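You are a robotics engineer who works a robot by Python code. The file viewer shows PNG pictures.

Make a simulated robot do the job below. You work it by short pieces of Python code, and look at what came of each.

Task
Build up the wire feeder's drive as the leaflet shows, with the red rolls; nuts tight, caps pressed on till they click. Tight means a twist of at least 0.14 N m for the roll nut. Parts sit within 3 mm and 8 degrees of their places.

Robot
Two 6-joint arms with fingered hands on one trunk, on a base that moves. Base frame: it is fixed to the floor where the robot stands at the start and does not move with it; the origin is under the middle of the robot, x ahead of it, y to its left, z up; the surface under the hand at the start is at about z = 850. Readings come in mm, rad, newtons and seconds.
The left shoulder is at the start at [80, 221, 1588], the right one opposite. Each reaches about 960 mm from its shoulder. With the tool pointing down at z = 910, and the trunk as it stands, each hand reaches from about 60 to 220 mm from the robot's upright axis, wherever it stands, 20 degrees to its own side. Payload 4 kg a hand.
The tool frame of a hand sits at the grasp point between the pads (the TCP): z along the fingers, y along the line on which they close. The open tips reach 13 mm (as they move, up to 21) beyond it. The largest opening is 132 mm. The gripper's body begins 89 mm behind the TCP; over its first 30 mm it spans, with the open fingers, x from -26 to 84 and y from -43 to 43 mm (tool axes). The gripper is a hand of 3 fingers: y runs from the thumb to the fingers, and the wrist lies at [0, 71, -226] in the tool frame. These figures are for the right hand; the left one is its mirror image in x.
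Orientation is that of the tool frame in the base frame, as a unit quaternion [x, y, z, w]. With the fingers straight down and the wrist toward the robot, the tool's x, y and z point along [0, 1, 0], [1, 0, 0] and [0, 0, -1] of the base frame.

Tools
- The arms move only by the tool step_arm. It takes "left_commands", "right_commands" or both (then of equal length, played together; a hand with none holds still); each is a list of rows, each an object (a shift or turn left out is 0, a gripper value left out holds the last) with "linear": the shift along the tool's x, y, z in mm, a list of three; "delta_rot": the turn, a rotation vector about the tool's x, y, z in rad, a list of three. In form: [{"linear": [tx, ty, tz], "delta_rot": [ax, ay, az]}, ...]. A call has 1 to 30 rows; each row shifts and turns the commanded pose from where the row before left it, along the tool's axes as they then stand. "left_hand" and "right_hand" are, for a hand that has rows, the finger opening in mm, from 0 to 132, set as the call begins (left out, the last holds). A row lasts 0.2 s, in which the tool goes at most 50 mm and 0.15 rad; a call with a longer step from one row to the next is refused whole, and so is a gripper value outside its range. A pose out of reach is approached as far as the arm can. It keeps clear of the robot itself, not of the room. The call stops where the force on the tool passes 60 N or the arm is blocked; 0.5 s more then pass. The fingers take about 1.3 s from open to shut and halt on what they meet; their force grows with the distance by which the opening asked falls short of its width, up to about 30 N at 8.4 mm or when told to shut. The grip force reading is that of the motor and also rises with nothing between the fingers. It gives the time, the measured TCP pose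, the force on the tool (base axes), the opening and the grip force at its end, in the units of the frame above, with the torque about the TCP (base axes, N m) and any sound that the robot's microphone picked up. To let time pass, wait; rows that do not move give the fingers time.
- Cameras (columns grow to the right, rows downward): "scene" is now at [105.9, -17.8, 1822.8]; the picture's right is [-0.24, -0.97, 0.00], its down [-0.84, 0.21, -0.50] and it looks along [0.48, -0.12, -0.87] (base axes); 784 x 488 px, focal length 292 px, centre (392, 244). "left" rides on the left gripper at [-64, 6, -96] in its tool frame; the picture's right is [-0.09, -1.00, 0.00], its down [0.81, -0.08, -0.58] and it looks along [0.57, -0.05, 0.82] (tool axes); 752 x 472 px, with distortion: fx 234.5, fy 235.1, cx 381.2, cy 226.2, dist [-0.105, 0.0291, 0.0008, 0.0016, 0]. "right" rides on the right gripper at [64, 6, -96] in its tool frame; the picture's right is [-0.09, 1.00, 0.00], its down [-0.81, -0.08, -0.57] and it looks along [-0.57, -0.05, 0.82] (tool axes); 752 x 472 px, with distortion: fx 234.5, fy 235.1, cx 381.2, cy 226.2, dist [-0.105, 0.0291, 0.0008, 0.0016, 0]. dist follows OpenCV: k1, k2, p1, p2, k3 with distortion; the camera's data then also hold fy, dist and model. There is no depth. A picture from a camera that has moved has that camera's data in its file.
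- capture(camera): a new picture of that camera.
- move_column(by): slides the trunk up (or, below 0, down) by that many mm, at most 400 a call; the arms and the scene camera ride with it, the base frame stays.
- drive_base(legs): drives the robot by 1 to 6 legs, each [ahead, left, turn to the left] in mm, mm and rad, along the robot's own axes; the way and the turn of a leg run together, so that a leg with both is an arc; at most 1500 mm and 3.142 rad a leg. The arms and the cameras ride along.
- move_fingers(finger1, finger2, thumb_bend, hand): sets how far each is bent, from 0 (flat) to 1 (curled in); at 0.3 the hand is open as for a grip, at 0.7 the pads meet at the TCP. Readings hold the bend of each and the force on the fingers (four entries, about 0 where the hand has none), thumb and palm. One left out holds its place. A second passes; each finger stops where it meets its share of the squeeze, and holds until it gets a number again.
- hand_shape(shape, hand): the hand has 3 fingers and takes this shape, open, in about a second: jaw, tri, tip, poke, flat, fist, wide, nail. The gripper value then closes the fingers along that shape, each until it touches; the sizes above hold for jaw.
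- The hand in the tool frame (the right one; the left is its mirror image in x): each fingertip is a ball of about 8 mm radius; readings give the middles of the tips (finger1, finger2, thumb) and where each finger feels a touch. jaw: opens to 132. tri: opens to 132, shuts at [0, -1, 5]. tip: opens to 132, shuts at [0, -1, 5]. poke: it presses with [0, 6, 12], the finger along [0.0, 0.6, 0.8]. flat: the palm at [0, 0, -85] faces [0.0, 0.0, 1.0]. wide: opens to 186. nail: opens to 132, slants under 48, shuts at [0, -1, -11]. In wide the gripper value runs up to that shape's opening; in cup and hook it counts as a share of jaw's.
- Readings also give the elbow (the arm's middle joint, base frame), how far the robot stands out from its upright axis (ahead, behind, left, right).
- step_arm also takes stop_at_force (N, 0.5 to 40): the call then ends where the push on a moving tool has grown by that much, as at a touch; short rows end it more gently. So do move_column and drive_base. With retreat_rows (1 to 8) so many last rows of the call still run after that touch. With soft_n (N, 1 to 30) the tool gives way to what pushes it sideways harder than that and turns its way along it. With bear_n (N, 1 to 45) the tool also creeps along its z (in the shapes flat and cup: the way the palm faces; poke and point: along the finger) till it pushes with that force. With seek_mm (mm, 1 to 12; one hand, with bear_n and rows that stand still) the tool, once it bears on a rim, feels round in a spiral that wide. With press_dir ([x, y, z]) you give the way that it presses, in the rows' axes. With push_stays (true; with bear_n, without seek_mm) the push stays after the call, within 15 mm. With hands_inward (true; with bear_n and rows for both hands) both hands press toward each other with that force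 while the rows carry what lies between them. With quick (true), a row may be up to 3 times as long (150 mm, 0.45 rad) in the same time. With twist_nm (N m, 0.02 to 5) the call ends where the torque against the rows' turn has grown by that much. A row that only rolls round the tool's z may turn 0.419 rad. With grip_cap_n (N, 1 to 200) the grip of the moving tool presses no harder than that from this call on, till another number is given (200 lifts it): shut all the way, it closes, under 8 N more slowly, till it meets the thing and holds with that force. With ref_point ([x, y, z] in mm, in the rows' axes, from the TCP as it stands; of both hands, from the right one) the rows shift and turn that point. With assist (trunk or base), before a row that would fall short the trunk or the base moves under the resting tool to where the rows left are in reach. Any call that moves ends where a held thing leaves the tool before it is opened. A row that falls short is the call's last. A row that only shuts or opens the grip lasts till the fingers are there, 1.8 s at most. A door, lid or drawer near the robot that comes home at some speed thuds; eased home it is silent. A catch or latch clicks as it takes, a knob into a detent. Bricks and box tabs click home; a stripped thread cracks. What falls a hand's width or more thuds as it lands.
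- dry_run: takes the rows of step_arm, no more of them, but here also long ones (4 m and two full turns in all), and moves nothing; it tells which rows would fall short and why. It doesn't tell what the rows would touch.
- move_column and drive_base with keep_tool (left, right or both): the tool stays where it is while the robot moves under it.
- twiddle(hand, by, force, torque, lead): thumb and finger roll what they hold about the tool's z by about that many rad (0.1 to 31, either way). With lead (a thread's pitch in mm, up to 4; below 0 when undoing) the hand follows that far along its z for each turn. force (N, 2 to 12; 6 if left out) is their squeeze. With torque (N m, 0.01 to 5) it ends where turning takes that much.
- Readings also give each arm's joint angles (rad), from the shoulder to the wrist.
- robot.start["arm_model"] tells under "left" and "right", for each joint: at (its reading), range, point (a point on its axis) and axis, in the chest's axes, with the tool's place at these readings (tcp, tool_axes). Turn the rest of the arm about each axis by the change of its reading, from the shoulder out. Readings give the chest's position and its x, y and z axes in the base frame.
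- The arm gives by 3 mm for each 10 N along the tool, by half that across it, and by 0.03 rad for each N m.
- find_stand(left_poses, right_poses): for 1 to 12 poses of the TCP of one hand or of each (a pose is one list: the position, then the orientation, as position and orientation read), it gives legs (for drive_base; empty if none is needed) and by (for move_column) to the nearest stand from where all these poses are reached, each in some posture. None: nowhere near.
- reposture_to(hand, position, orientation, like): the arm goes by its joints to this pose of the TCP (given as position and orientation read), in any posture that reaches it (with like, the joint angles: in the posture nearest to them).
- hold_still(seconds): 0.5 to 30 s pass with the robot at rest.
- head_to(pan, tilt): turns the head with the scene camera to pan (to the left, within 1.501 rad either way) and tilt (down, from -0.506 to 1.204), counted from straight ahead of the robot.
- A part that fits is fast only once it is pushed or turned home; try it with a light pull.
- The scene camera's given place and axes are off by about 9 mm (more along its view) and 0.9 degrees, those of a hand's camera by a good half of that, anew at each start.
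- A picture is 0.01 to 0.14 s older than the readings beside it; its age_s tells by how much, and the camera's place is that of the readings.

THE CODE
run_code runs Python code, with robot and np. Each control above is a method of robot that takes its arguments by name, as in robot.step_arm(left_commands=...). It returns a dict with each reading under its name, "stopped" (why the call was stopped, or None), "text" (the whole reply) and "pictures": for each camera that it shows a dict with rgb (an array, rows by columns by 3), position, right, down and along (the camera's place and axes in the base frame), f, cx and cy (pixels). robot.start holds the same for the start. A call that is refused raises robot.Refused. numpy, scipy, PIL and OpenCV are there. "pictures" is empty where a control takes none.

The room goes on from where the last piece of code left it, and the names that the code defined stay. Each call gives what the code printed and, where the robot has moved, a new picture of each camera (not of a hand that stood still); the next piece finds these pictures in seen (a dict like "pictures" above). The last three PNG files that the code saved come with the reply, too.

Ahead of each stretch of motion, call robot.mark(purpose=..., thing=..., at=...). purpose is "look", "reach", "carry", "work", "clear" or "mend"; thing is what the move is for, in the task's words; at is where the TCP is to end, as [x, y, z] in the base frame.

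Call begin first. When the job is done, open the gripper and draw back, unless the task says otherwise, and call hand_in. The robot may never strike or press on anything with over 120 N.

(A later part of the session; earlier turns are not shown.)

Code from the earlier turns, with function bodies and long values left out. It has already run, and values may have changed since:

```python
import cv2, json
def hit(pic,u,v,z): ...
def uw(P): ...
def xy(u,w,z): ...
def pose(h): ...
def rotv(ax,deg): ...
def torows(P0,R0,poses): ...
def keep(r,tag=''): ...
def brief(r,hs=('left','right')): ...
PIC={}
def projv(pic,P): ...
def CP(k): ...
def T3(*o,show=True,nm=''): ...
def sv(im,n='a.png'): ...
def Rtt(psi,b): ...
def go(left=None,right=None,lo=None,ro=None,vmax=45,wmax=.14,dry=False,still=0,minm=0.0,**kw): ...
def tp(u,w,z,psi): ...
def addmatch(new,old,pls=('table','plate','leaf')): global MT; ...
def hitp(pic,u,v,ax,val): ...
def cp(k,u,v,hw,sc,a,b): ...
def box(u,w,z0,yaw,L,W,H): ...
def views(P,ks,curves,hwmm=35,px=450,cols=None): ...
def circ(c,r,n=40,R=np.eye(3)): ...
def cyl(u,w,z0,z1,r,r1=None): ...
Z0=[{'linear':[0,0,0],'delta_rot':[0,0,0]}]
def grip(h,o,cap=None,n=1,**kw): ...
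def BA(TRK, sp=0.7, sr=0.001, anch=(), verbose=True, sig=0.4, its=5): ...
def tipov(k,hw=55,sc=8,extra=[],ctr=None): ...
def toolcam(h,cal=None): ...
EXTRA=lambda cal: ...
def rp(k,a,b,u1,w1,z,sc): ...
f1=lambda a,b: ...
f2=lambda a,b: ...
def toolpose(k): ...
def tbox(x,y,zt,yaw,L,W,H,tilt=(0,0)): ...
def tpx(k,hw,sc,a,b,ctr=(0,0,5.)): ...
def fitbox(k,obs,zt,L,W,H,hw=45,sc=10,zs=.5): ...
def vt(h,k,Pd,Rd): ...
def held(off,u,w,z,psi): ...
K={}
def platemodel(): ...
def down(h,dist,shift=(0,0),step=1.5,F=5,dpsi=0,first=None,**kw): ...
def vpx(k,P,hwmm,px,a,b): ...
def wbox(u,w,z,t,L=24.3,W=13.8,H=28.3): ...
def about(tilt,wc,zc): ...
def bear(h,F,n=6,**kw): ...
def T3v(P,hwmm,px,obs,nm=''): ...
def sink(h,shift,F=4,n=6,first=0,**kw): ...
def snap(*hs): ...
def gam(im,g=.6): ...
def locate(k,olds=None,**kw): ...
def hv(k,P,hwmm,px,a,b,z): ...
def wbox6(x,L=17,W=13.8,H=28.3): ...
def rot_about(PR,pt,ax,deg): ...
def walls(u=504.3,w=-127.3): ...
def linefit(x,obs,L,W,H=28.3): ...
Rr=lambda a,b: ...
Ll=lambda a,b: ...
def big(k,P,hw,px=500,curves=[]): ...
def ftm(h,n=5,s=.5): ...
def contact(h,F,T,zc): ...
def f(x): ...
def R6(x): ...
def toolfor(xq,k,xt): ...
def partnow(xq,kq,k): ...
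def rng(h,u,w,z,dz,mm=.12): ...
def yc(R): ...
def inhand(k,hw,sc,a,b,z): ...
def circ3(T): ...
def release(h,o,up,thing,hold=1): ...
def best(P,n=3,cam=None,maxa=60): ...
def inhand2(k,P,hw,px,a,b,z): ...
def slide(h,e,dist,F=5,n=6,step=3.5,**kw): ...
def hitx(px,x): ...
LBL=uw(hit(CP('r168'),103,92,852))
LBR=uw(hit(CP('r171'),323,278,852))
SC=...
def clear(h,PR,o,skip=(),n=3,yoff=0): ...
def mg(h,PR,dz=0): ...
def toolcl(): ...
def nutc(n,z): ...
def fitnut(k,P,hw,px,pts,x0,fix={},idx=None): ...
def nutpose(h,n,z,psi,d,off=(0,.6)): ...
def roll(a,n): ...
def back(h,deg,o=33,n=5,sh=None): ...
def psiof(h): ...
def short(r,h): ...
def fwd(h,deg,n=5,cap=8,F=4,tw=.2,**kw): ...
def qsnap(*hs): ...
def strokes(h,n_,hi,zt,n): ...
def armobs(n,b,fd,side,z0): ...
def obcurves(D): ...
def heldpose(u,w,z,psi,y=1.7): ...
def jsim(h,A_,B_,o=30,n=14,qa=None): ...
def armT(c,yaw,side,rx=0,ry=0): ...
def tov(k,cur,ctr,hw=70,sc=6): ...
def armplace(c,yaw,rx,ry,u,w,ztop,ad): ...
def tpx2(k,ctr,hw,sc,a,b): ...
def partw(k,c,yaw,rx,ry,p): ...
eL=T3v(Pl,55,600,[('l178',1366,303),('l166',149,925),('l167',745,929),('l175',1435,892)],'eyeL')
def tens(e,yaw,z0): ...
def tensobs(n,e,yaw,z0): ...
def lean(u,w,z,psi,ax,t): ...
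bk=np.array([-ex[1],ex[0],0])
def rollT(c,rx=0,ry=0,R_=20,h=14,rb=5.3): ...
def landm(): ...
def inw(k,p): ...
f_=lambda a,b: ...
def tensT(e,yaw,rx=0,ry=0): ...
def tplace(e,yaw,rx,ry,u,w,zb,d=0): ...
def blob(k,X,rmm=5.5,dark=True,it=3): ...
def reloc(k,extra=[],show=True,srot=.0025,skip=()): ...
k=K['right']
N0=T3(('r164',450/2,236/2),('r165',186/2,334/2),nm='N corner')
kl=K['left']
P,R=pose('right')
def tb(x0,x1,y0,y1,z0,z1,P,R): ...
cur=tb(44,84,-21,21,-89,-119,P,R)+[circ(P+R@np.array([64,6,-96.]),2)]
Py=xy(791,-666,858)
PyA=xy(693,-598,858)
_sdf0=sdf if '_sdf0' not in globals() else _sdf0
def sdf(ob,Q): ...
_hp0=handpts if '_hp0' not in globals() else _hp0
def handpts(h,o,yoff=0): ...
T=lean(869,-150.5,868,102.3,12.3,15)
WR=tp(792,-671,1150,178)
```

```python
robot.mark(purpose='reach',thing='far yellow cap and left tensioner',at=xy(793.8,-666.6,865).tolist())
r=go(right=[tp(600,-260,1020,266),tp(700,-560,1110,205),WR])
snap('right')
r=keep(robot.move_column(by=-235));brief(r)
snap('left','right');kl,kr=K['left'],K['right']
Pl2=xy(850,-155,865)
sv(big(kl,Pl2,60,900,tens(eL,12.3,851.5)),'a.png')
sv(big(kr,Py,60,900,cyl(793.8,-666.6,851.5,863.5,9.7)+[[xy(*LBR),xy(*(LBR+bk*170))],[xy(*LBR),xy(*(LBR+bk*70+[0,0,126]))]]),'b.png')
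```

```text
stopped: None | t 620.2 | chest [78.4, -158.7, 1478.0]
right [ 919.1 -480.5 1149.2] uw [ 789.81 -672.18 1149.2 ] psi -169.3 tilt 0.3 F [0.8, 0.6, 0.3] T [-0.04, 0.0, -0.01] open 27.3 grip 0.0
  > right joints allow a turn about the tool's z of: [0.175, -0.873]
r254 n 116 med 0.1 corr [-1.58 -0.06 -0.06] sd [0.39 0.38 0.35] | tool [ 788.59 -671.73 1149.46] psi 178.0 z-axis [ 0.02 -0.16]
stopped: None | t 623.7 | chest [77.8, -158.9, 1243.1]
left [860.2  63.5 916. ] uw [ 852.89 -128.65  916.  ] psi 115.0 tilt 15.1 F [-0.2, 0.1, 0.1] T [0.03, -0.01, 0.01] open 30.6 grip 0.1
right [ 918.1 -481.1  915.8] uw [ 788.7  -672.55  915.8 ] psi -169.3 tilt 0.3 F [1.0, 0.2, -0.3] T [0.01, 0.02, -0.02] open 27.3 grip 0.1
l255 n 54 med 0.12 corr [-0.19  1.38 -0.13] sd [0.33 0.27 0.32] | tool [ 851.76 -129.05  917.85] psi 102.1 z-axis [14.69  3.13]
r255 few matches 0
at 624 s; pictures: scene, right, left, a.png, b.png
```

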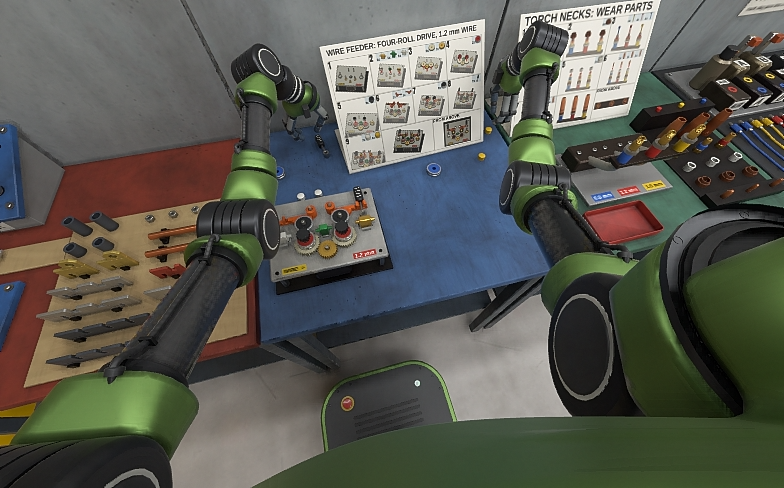

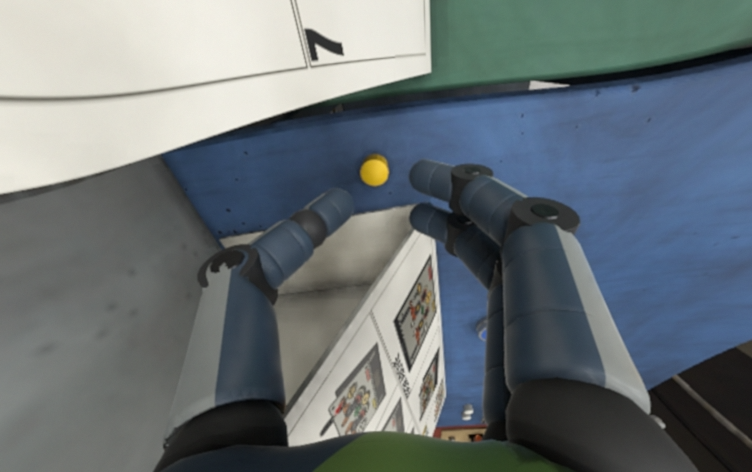

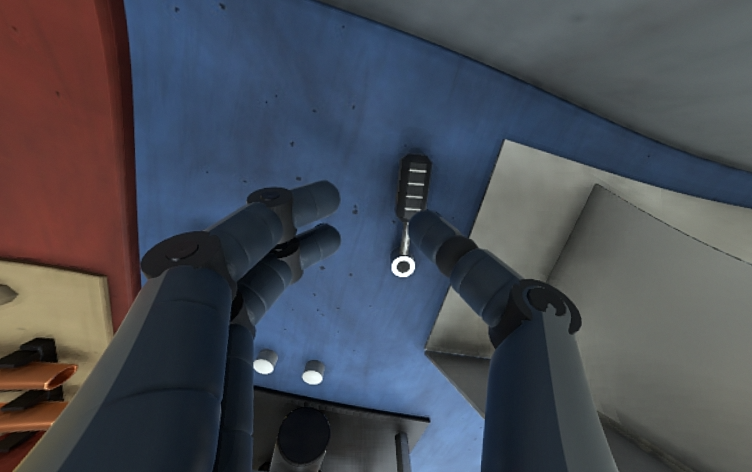

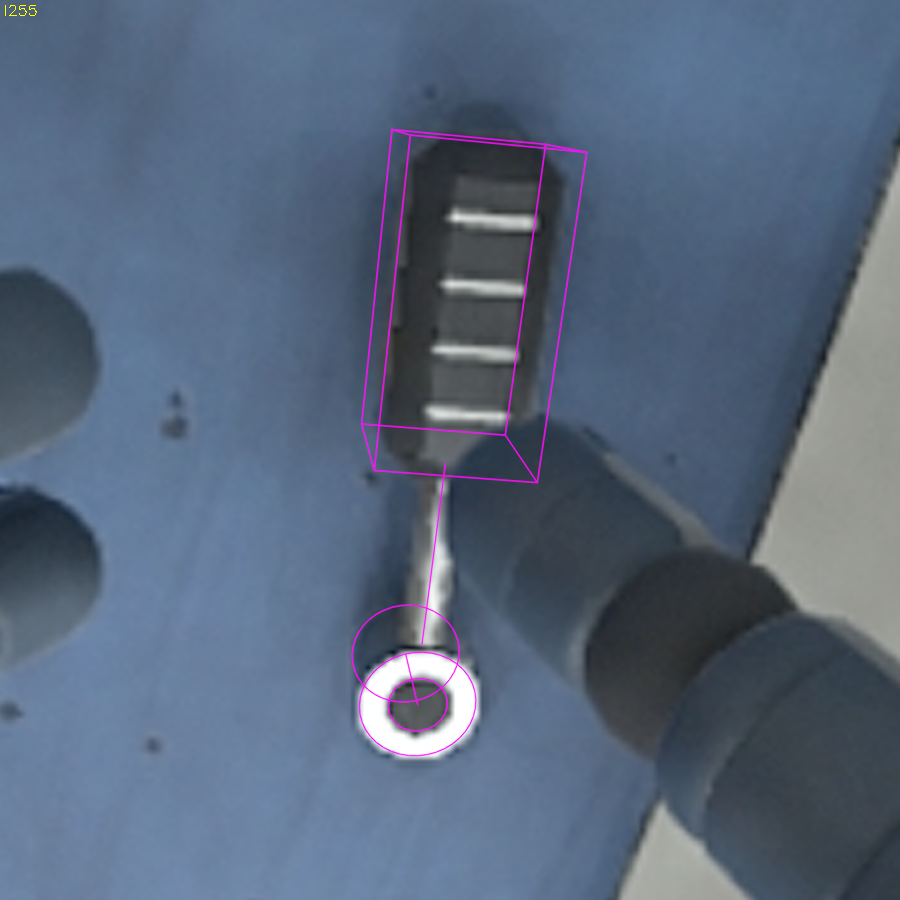

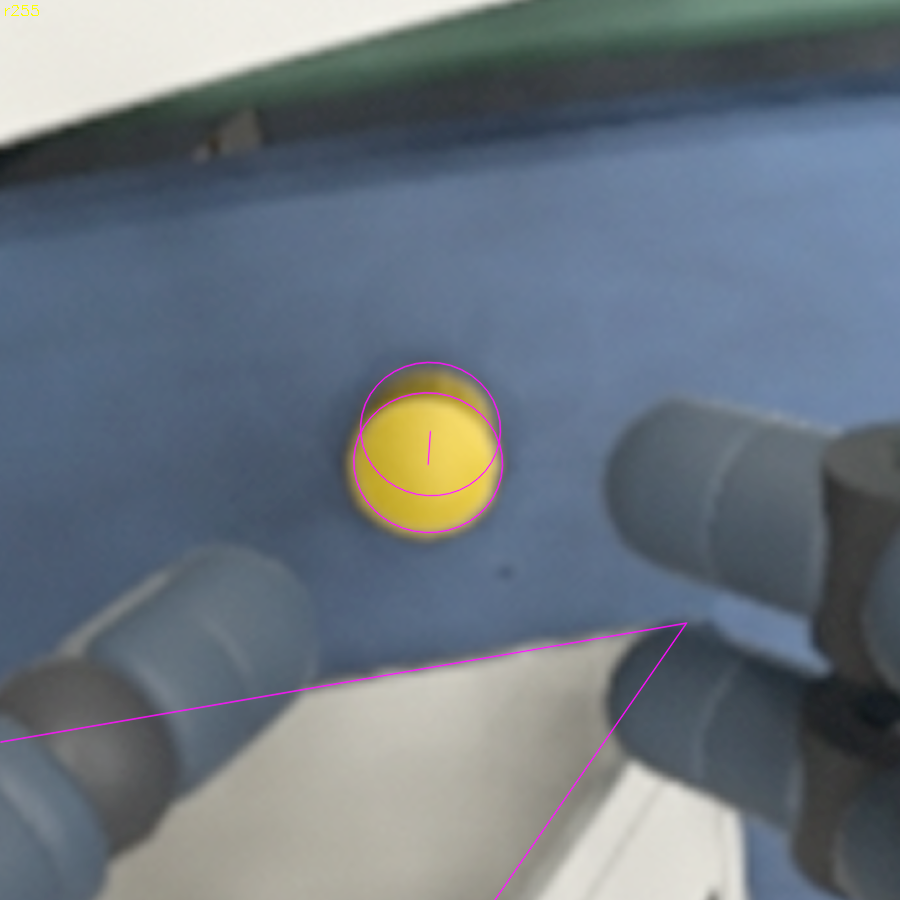

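```python
st=[hv(kl,Pl2,60,900,a,b,873.7) for a,b in((492,219),(482,287),(475,352),(467,414))];hc=np.mean(st,0);e_=hv(kl,Pl2,60,900,418,704,867.5)
yawL=np.degrees(np.arctan2(*(hc-e_)[[1,0]]));print(hc,e_,yawL,np.linalg.norm((hc-e_)[:2]))
d=np.array([np.cos(np.radians(yawL)),np.sin(np.radians(yawL))]);c_=hc[:2]-1.2*d+0.5*np.array([-d[1],d[0]])
TL=vt('left',kl,*lean(c_[0],c_[1],868.0,yawL+90,yawL,15));print(uw(TL[0]),mg('left',TL))
cb=hv(kr,Py,60,900,425,467,863.2);print(cb,yc(10),uw(toolpose(kr)[0]))
TR=vt('right',kr,*held((0,yc(10)),cb[0],cb[1],865.3,178));print(uw(TR[0]),mg('right',TR))
r=go(left=[(TL[0]+[0,0,24],TL[1])],right=[(TR[0]+[0,0,20],TR[1])],lo=28,ro=26,vmax=9,stop_at_force=5,still=1)
snap('left','right');kl,kr=K['left'],K['right']
sv(big(kl,Pl2,60,900,tens(e_,yawL,851.5)),'a.png')
sv(big(kr,Py,60,900,cyl(cb[0],cb[1],851.5,863.2,10)+[[xy(*LBR),xy(*(LBR+bk*170))],[xy(*LBR),xy(*(LBR+bk*70+[0,0,126]))]]),'b.png')
```

```text
[ 868.77 -150.82  873.7 ] [ 813.93 -162.58  867.5 ] 12.105313127533664 56.08508462351491
[ 868.63 -150.19  866.15] 0.46
[ 794.22 -666.16  863.2 ] 1.9792027106038521 [ 788.25 -670.23  915.44]
[ 796.64 -668.55  865.66] 0.27
stopped: None | t 626.5 | chest [78.2, -159.0, 1243.1]
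left [880.7  45.5 889.8] uw [ 868.89 -150.75  889.8 ] psi 115.0 tilt 15.1 F [0.4, -0.5, 0.4] T [-0.01, -0.01, 0.02] open 28.6 grip 0.1
right [ 925.8 -475.5  885.2] uw [ 797.45 -668.79  885.2 ] psi -169.3 tilt 0.3 F [0.3, -0.5, -0.8] T [-0.02, 0.0, 0.03] open 25.8 grip 0.1
  > left joints allow a turn about the tool's z of: [0.175, -0.873]
  > right joints allow a turn about the tool's z of: [0.175, -0.698]
l256 n 53 med 0.14 corr [-0.77  0.18 -0.43] sd [0.3  0.23 0.33] | tool [ 868.81 -149.77  890.45] psi 102.2 z-axis [14.56  3.06]
r256 n 33 med 0.15 corr [-0.32  1.01  0.14] sd [0.29 0.43 0.76] | tool [ 797.04 -665.66  885.17] psi 178.1 z-axis [ 0.14 -0.17]
at 626 s; pictures: scene, right, left, a.png, b.png
```

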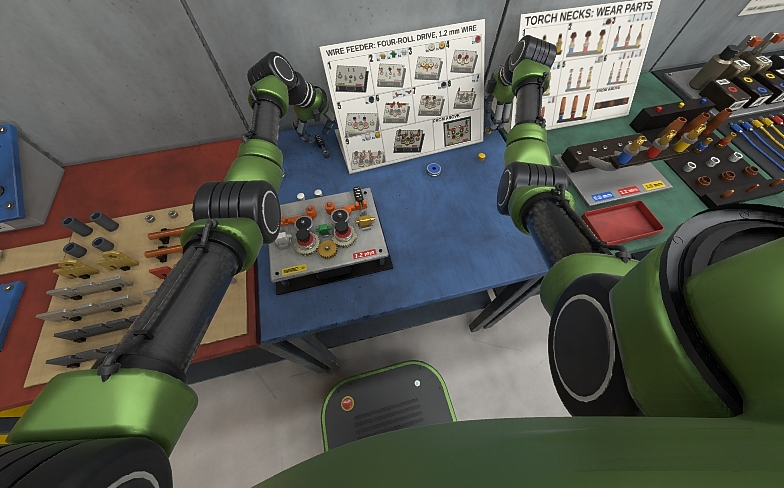

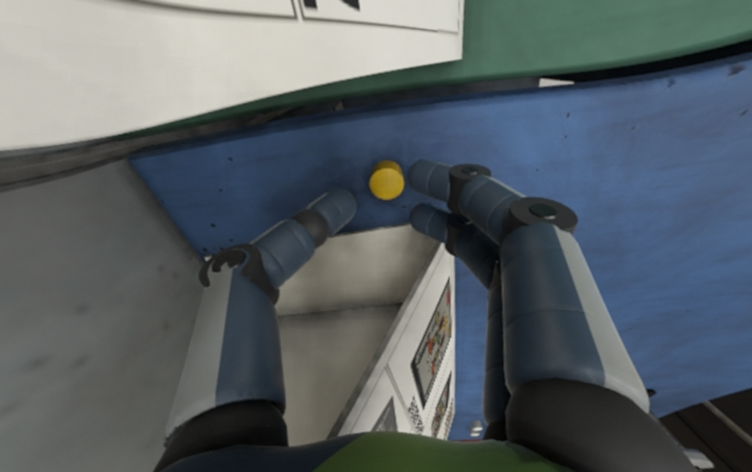

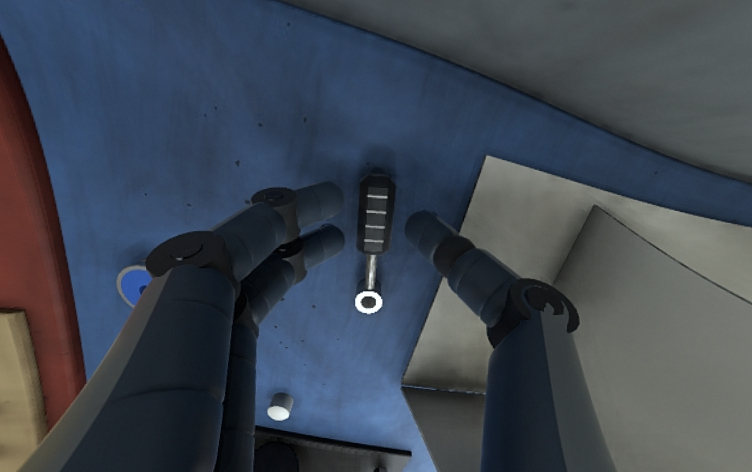

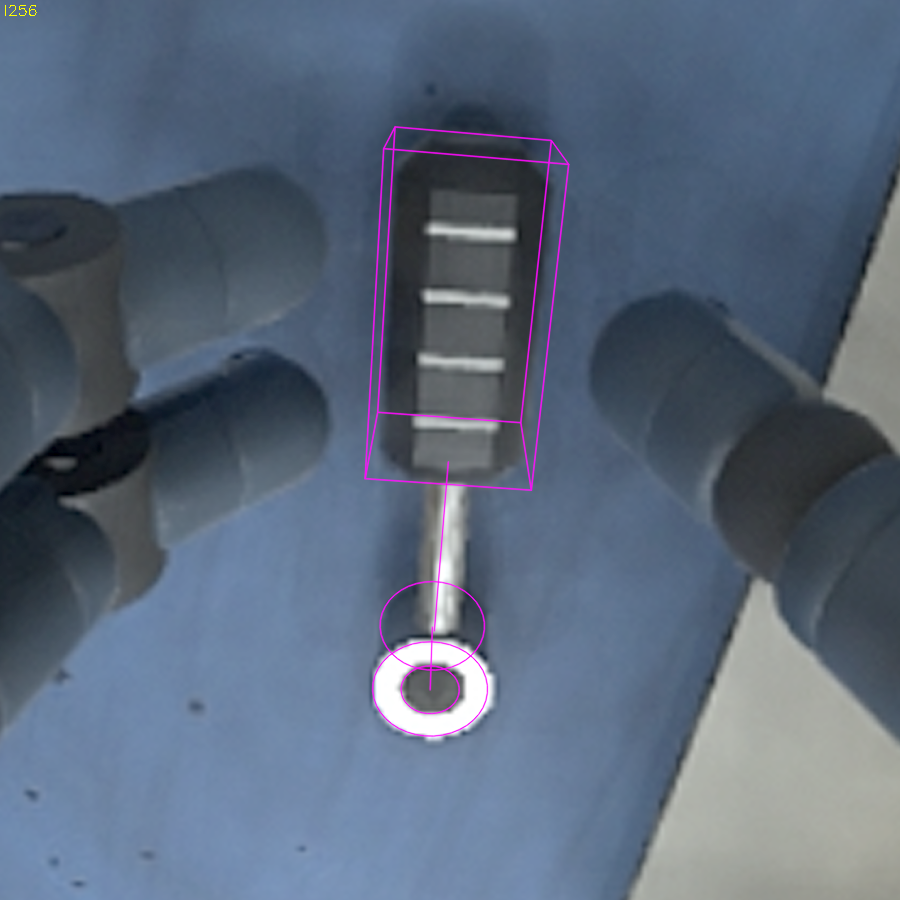

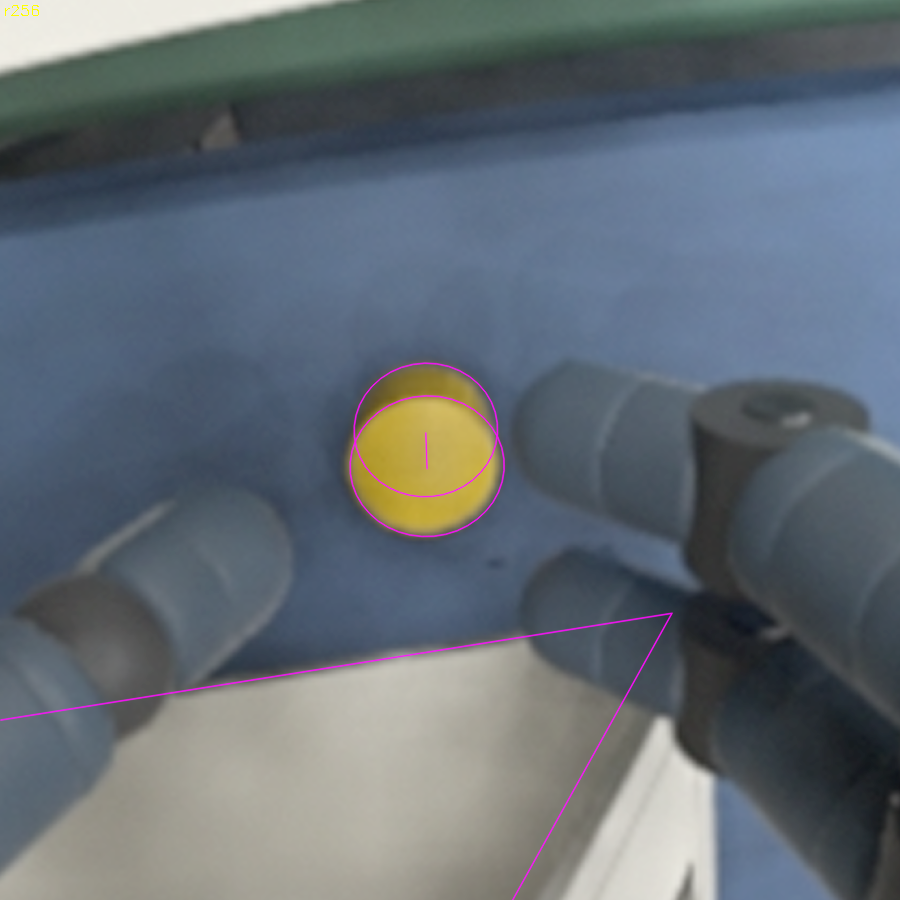

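```python
TL=vt('left',kl,*lean(c_[0],c_[1],868.0,yawL+90,yawL,15))
cb=hv(kr,Py,60,900,424,465,863.2)
TR=vt('right',kr,*held((0,yc(10)),cb[0],cb[1],865.0,178));print(uw(TL[0]),uw(TR[0]))
r=go(left=[TL],right=[TR],vmax=6,stop_at_force=3.5,still=1)
snap('left','right');kl,kr=K['left'],K['right']
def capT(c,rx=0,ry=0,R_=10,h=12):
    Rm=rotv([1,0,0],rx)@rotv([0,1,0],ry);C=lambda z,r:circ([0,0,z],r)@Rm.T+np.array(c)
    return [C(0,R_),C(h,R_)]
sv(tov(kr,capT([0,2,1.8]),[0,0,5],45,9),'b.png')
sv(big(kl,Pl2,60,900,tens(e_,yawL,851.5)),'a.png')
```

```text
[ 867.58 -151.56  867.35] [ 796.87 -669.91  865.03]
stopped: None | t 628.2 | chest [77.9, -159.1, 1243.1]
left [878.6  44.9 868.2] uw [ 866.71 -150.87  868.2 ] psi 115.0 tilt 15.1 F [-0.4, -0.8, 1.1] T [0.03, 0.02, 0.01] open 28.4 grip 0.0
right [ 925.4 -476.7  864.5] uw [ 796.79 -669.87  864.5 ] psi -169.7 tilt 0.5 F [-0.8, 0.5, 0.5] T [-0.01, 0.03, -0.02] open 25.8 grip 0.1
  > left joints allow a turn about the tool's z of: [0.175, -0.873]
  > right joints allow a turn about the tool's z of: [0.175, -0.698]
l257 n 45 med 0.14 corr [-0.    0.6  -0.67] sd [0.2  0.17 0.29] | tool [ 867.05 -150.73  868.47] psi 102.3 z-axis [14.61  3.14]
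r257 n 27 med 0.18 corr [-1.56  0.   -0.11] sd [0.22 0.28 0.32] | tool [ 795.68 -667.24  865.35] psi 177.5 z-axis [0.07 0.4 ]
at 628 s; pictures: scene, right, left, b.png, a.png
```

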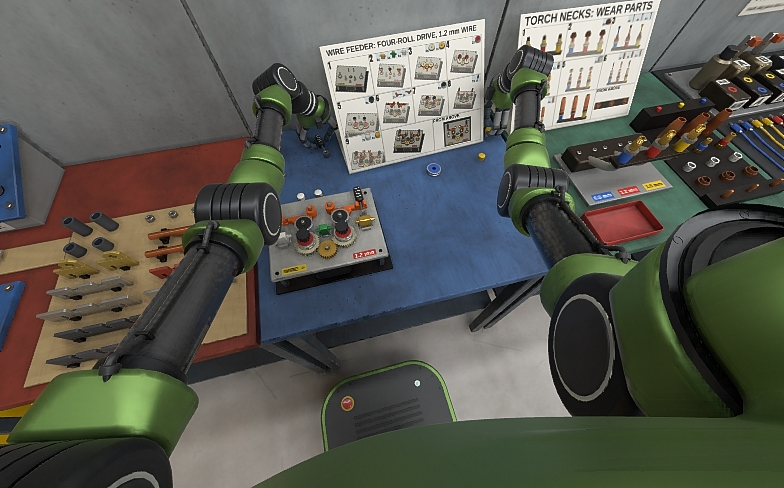

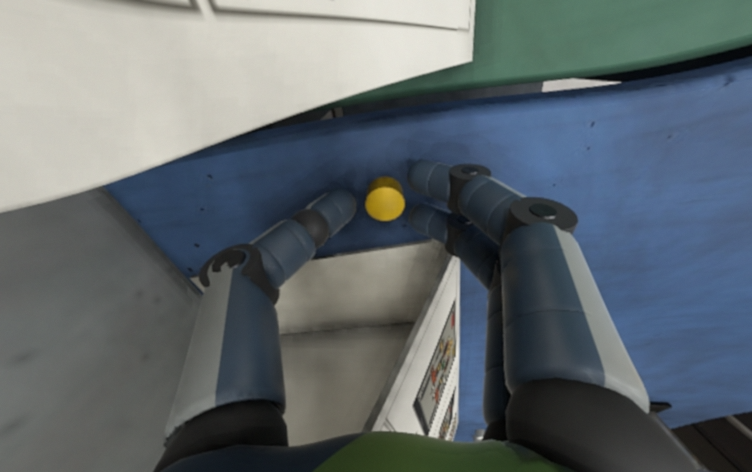

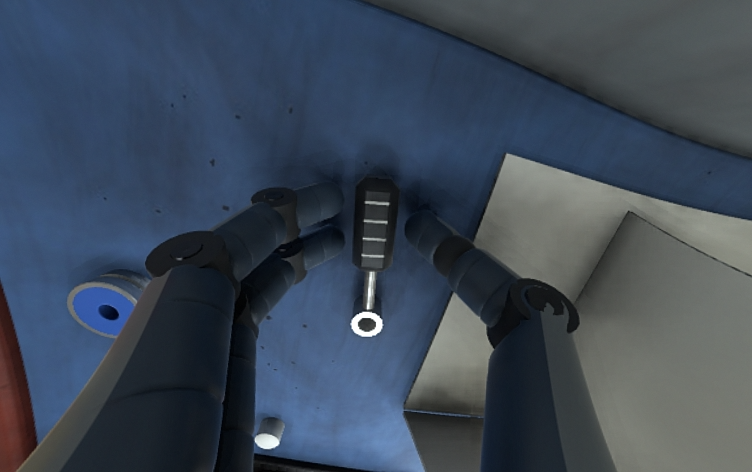

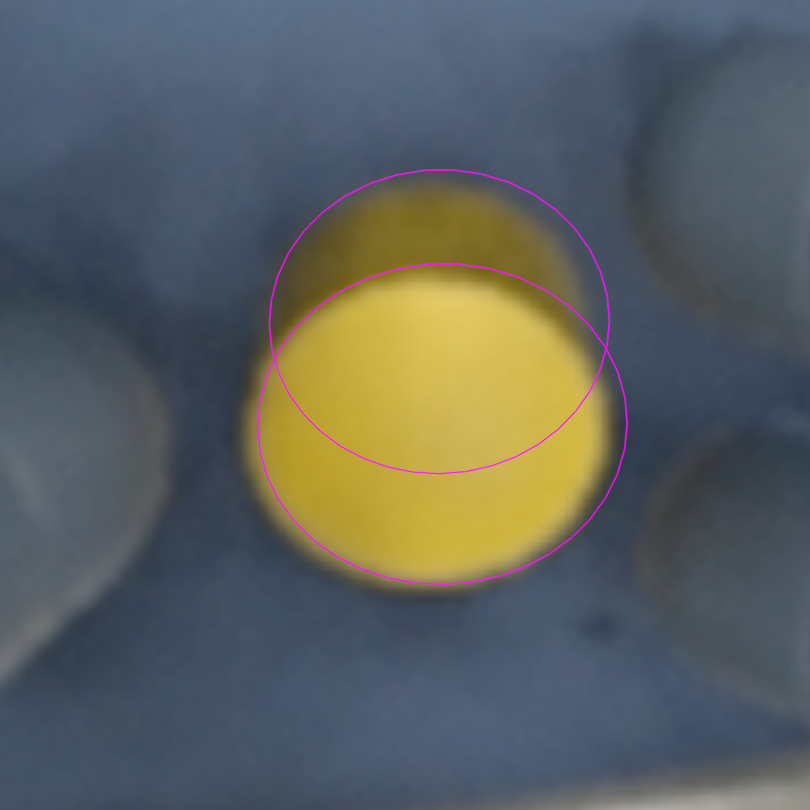

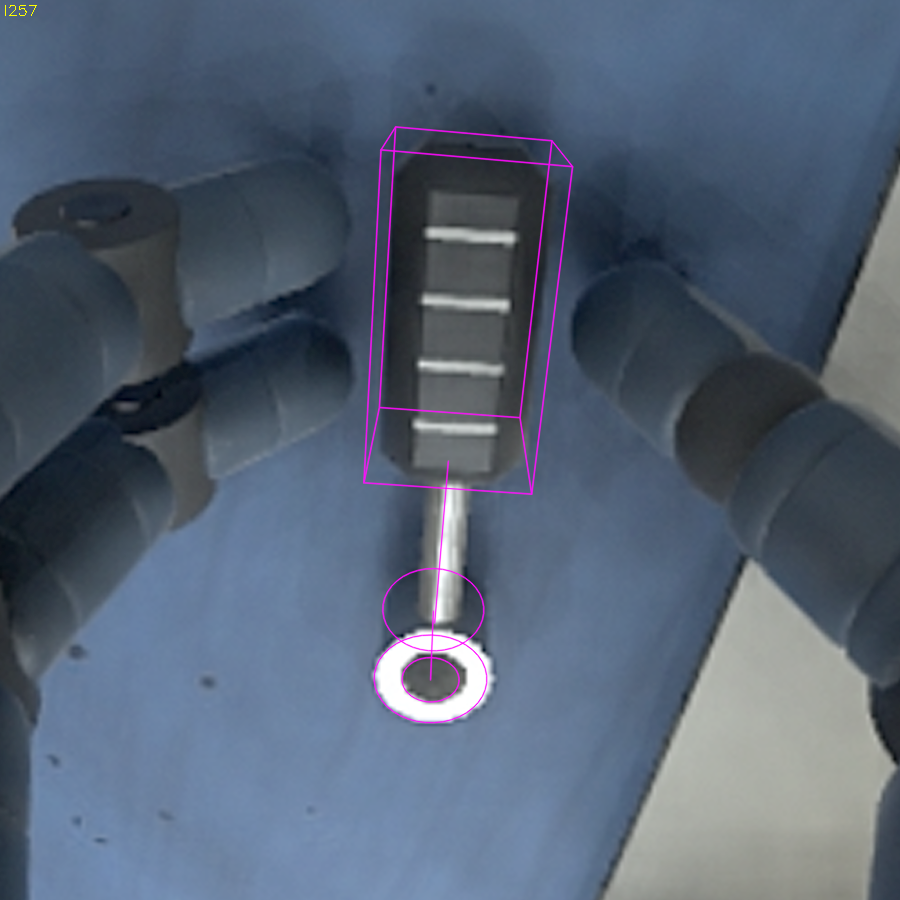

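```python
r=grip('left',0,cap=22,n=1)
P,R=pose('right');R1=R@rotv([1,0,0],-2.5)
print('thumb z',(R1@np.array([0,-17,4.]))[2],'finger z',(R1@np.array([0,12,5.]))[2],clear('right',(P,R1),14,n=2,skip=('yelB','leaflet')))
```

```text
stopped: None | t 629.5 | chest [78.0, -159.0, 1243.1]
left [878.5  45.1 867.7] uw [ 866.66 -150.65  867.7 ] psi 115.0 tilt 15.0 F [-0.3, 0.1, 0.1] T [0.03, 0.01, 0.01] open 16.6 grip 22.1
  > left joints allow a turn about the tool's z of: [0.175, -0.873]
  tips [[-12.4, 15.7, 5.0], [12.1, 15.7, 4.5], [0.1, -14.0, 2.7]] ff [10.0, 11.0, 0.1, 0.0, 20.0, 0.1] [('left_touch', [[-12.3, 10.9, 5.3], [12.2, 12.3, 5.0], [0.1, -7.9, 3.0]])]
thumb z -4.724752571996857 finger z -4.480942357416548 [(8.8, 'cardN'), (14.8, 'card')]
at 629 s; pictures: scene, left
```

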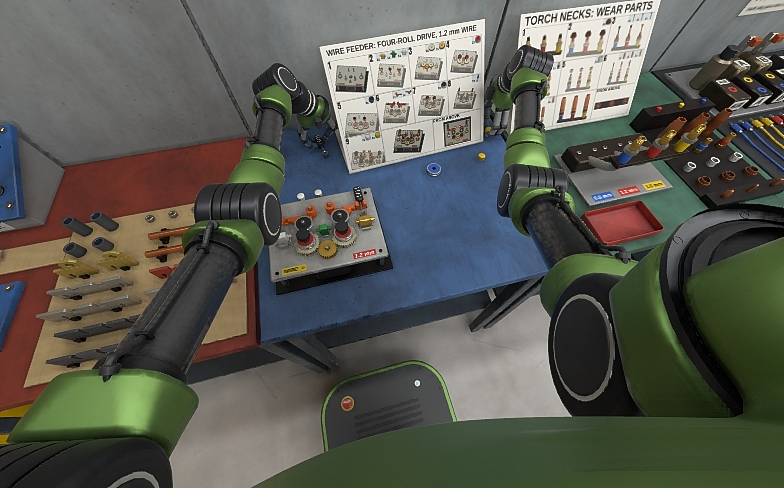

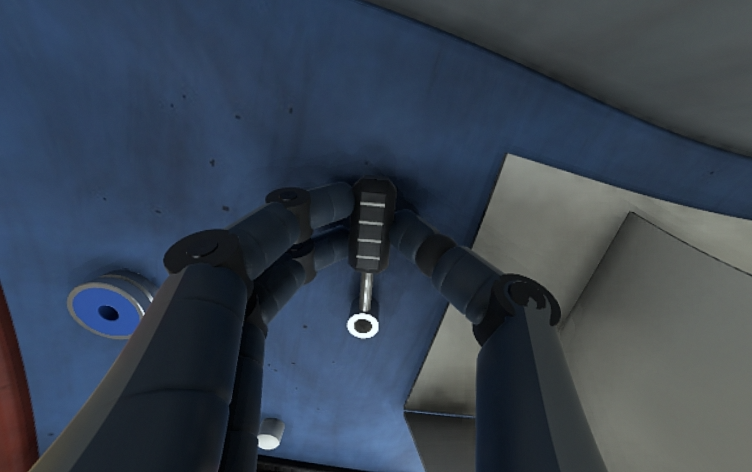

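```python
P1=P+R@np.array([-0.8,-0.9,0.3])
r=keep(robot.step_arm(right_commands=torows(P,R,[(P1,R1)])+Z0*3,bear_n=1.5));brief(r,('right',));print(r['right_finger forces'],r.get('right_touch'))
r=grip('right',0,cap=14,n=1)
snap('left','right');kl,kr=K['left'],K['right']
sv(tov(kr,capT([0,2,1.8],2.5,0,9.8,11.3),[0,0,5],45,9),'b.png')
```

```text
stopped: None | t 630.5 | chest [77.7, -159.0, 1243.1]
right [ 926.9 -475.6  865.5] uw [ 798.5  -669.13  865.5 ] psi -169.8 tilt 2.6 F [0.5, -0.5, 2.8] T [0.01, -0.05, -0.07] open 26.5 grip 0.2
  > right joints allow a turn about the tool's z of: [0.175, -0.524]
[0.1, 0.0, 0.0, 0.0, 3.1, 0.0] [None, None, [0.1, -22.3, 14.5]]
stopped: None | t 632.0 | chest [77.9, -158.9, 1243.1]
right [ 927.2 -474.1  865.2] uw [ 799.12 -667.74  865.2 ] psi -169.8 tilt 2.7 F [0.5, -0.1, 2.5] T [-0.01, -0.04, 0.05] open 10.3 grip 14.0
  > right joints allow a turn about the tool's z of: [0.175, -0.524]
  tips [[12.0, 9.1, 5.7], [-12.3, 13.4, 5.1], [0.2, -12.9, 2.9]] ff [7.2, 8.0, 0.0, 0.0, 14.6, 0.0] [('left_touch', [[-12.5, 10.5, 4.5], [11.9, 11.2, 5.0], [0.4, -8.4, 3.2]]), ('right_touch', [[6.2, 8.6, 5.0], [-8.6, 9.0, 4.3], [0.0, -6.6, 6.1]])]
l258 n 36 med 0.15 corr [ 0.57 -0.66 -0.83] sd [0.28 0.21 0.36] | tool [ 867.32 -151.91  867.9 ] psi 102.2 z-axis [14.61  3.14]
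r258 few matches 6
at 632 s; pictures: scene, right, b.png
```

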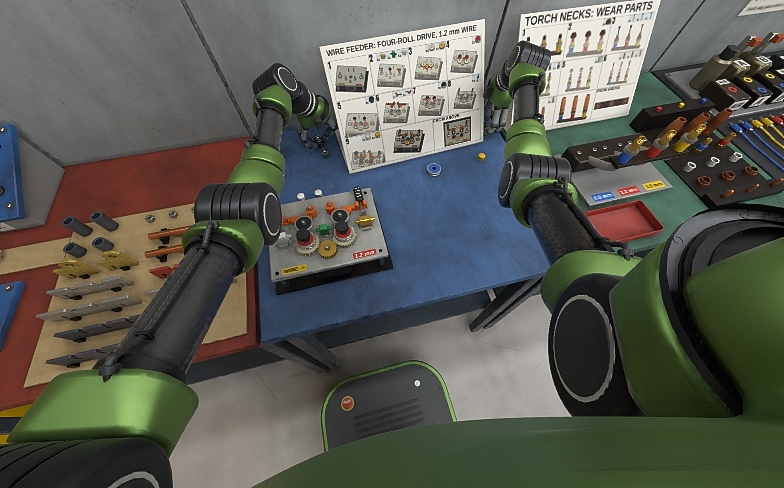

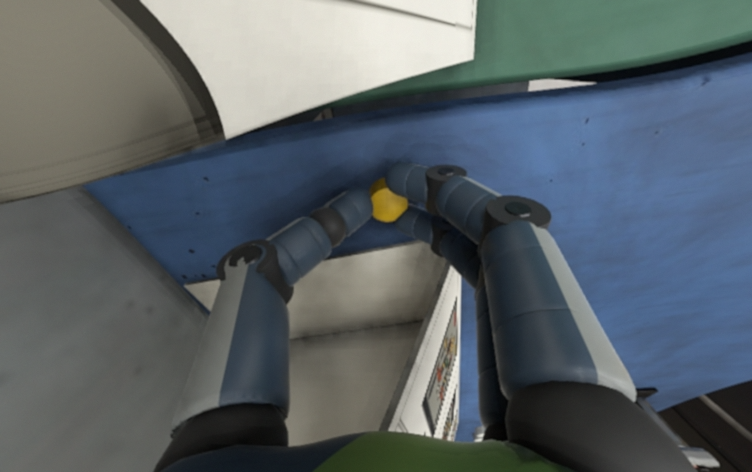

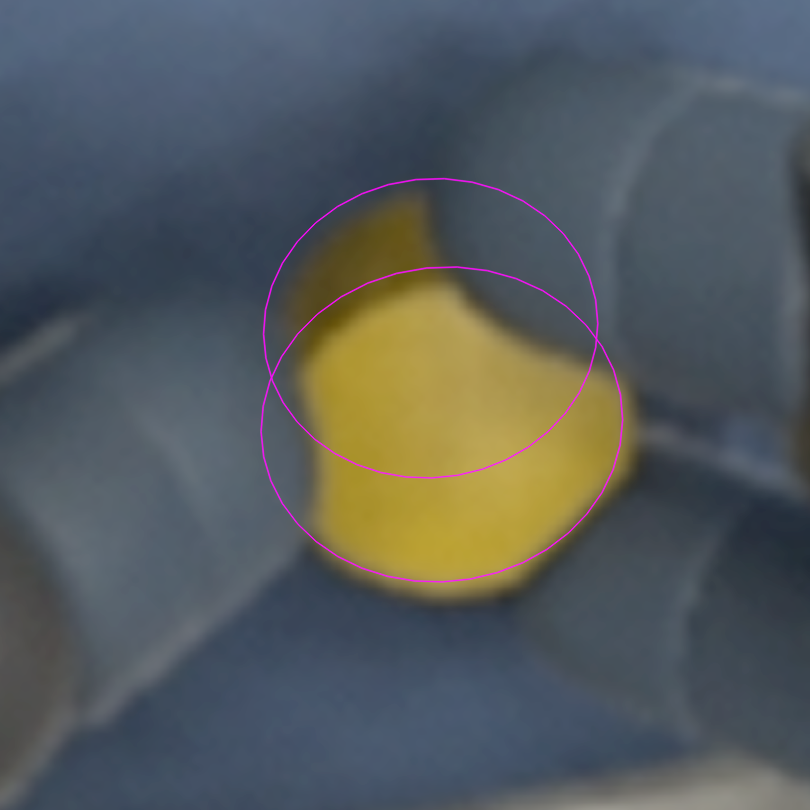

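```python
SC.pop('yelB',None)
for k_ in('tLe','tLr','tLh'):SC.pop(k_,None)
PL,RL=pose('left');PR,RR=pose('right')
robot.mark(purpose='carry',thing='left tensioner and yellow cap',at=xy(584,-36,938).tolist())
r=go(left=[(PL+[0,0,18],RL),(PL+xy(-25,22,42),RL)],right=[(PR+[0,0,15],RR),(PR+xy(-10,0,42),RR)],vmax=14,still=1)
snap('left','right');kl,kr=K['left'],K['right'];print(r['right_fingertips'],r.get('right_touch'))
sv(tov(kr,capT([-1.7,2.6,2.7],2.5,0,9.9,11.3),[0,0,5],45,9),'b.png')
# tensioner pose in the left tool frame, from its place on the table at the grip
Pv,Rv=toolpose('l258');e8=hv('l258',Pl2,60,900,0,0,867.5)
sv(np.hstack([big('l258',Pl2,60,900,tens(e_,yawL,851.5)),gam(cv2.resize(PIC[kl]['rgb'][150:375,260:485],(900,900),interpolation=cv2.INTER_CUBIC),.7)]),'a.png')
```

```text
stopped: None | t 633.9 | chest [78.2, -159.0, 1243.1]
left [849.2  60.1 909. ] uw [ 841.41 -129.53  909.  ] psi 115.0 tilt 15.1 F [0.4, -0.3, -0.8] T [-0.02, 0.03, 0.06] open 16.4 grip 22.0
right [ 915.4 -476.   906.9] uw [ 787.19 -666.98  906.9 ] psi -169.8 tilt 2.7 F [0.2, 0.4, -0.2] T [0.0, -0.01, -0.02] open 10.3 grip 14.1
  > left joints allow a turn about the tool's z of: [0.698, -0.873]
  > right joints allow a turn about the tool's z of: [0.175, -0.873]
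l259 n 48 med 0.19 corr [-0.86  0.82 -1.68] sd [0.29 0.26 0.26] | tool [ 840.71 -127.82  910.37] psi 102.2 z-axis [14.55  3.21]
r259 n 25 med 0.14 corr [-2.01 -0.76 -1.1 ] sd [0.24 0.28 0.37] | tool [ 786.1  -666.03  906.9 ] psi 177.5 z-axis [-2.75  0.19]
[[12.0, 9.1, 5.7], [-12.3, 13.4, 5.1], [0.2, -12.9, 2.9]] [[6.9, 7.6, 5.3], [-7.9, 9.2, 3.7], [-0.1, -6.1, 3.8]]
at 634 s; pictures: scene, right, left, b.png, a.png
```

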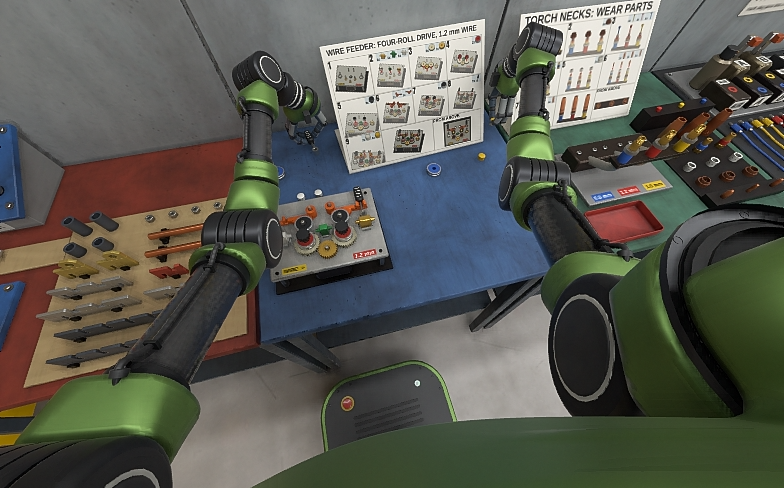

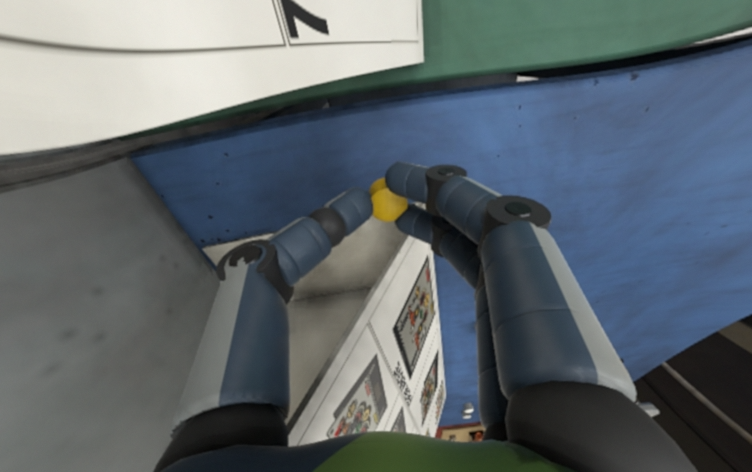

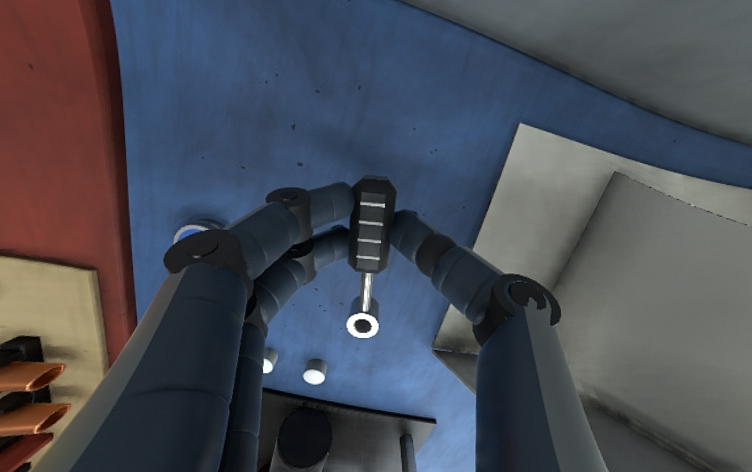

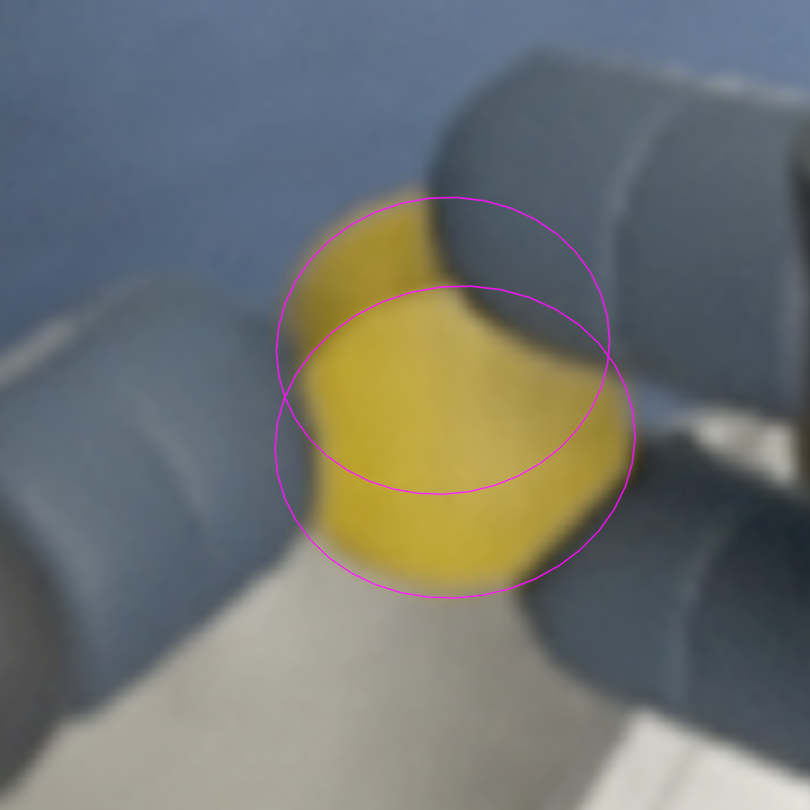

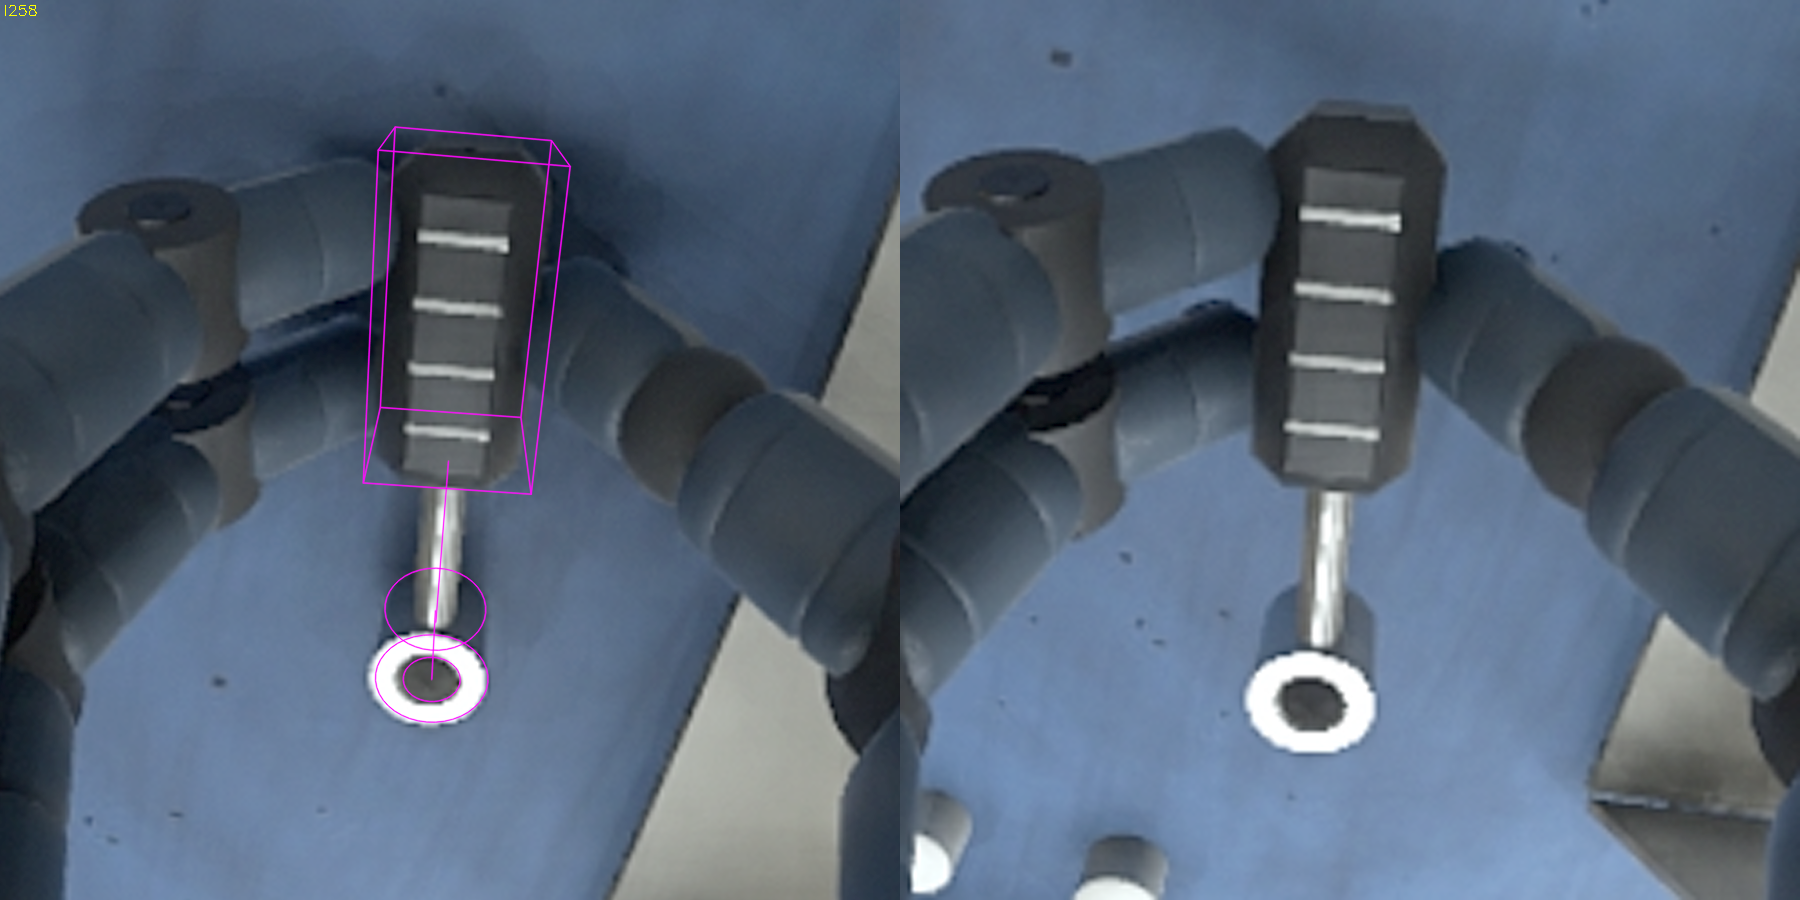

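```python
def Rpart(yaw,rx,ry): return rotv([1,0,0],rx)@rotv([0,1,0],ry)@rotv([0,0,1],yaw)
def fitpart(k,pts,x0,sd):
    tc=toolcam(PIC[k]['cam']);x0=np.array(x0,float);sd=np.array(sd,float)
    def f(x):
        p=x0+x*sd;Q=np.array([q for q,_ in pts],float)@Rpart(*p[3:]).T+p[:3]
        return np.r_[((projv(tc,Q)-np.array([v for _,v in pts]))/.35).ravel(),x]
    x=np.zeros(6)
    for i in range(8):
        r0=f(x);J=np.stack([(f(x+1e-3*e)-r0)/1e-3 for e in np.eye(6)],1);x=x-np.linalg.solve(J.T@J,J.T@r0)
    p=x0+x*sd;print(p.round(2),'rms',np.sqrt(np.mean(f(x)[:-6]**2))*.35);return (p[:3],*p[3:])
Pv,Rv=toolpose('l258');e0=Rv.T@(xy(*hv('l258',Pl2,60,900,428,678,867.7))-Pv);print(e0)
g=lambda a,b:(260+(a-900)/4-.375,150+b/4-.375)
pts=[([0,0,0],g(1311,702)),([0,0,16],g(1320,629))]+[([x,0,-6.3],g(a,b)) for x,a,b in((44.3,1332,431),(52.2,1337,363.5),(60.1,1344.5,293),(68,1350.5,217.5))]
EL=fitpart(kl,pts,[*e0,180,0,15],[1,1,.7,2,4,1.5])
sv(tov(kl,tensT(*EL),[15,0,0],85,5.5),'a.png')
tL_=(528.1,-36.3)
H=tplace(*EL,*tL_,949);S_=tplace(*EL,*tL_,922.3);print(uw(H[0]),uw(H[1][:,2]),uw(H[1][:,1]),[mg('left',H,dz) for dz in(130,160,190)],clear('left',S_,16,n=3),clear('left',S_,27,n=3))
```

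```text
[ 52.23   1.35 -13.9 ]
[ 52.73   1.42 -13.86 179.76   2.62  14.72] rms 0.2538816846383751
[582.63 -37.31 964.94] [ 0.25  0.04 -0.97] [-0.01  1.    0.04] [0.17, 0.23, 0.3] [(1.3, 'plate'), (3.7, 'Lbar'), (4.0, 'Lpo')] [(1.5, 'plate'), (5.7, 'Lbar'), (6.2, 'Lpo')]
at 634 s; pictures: a.png
```

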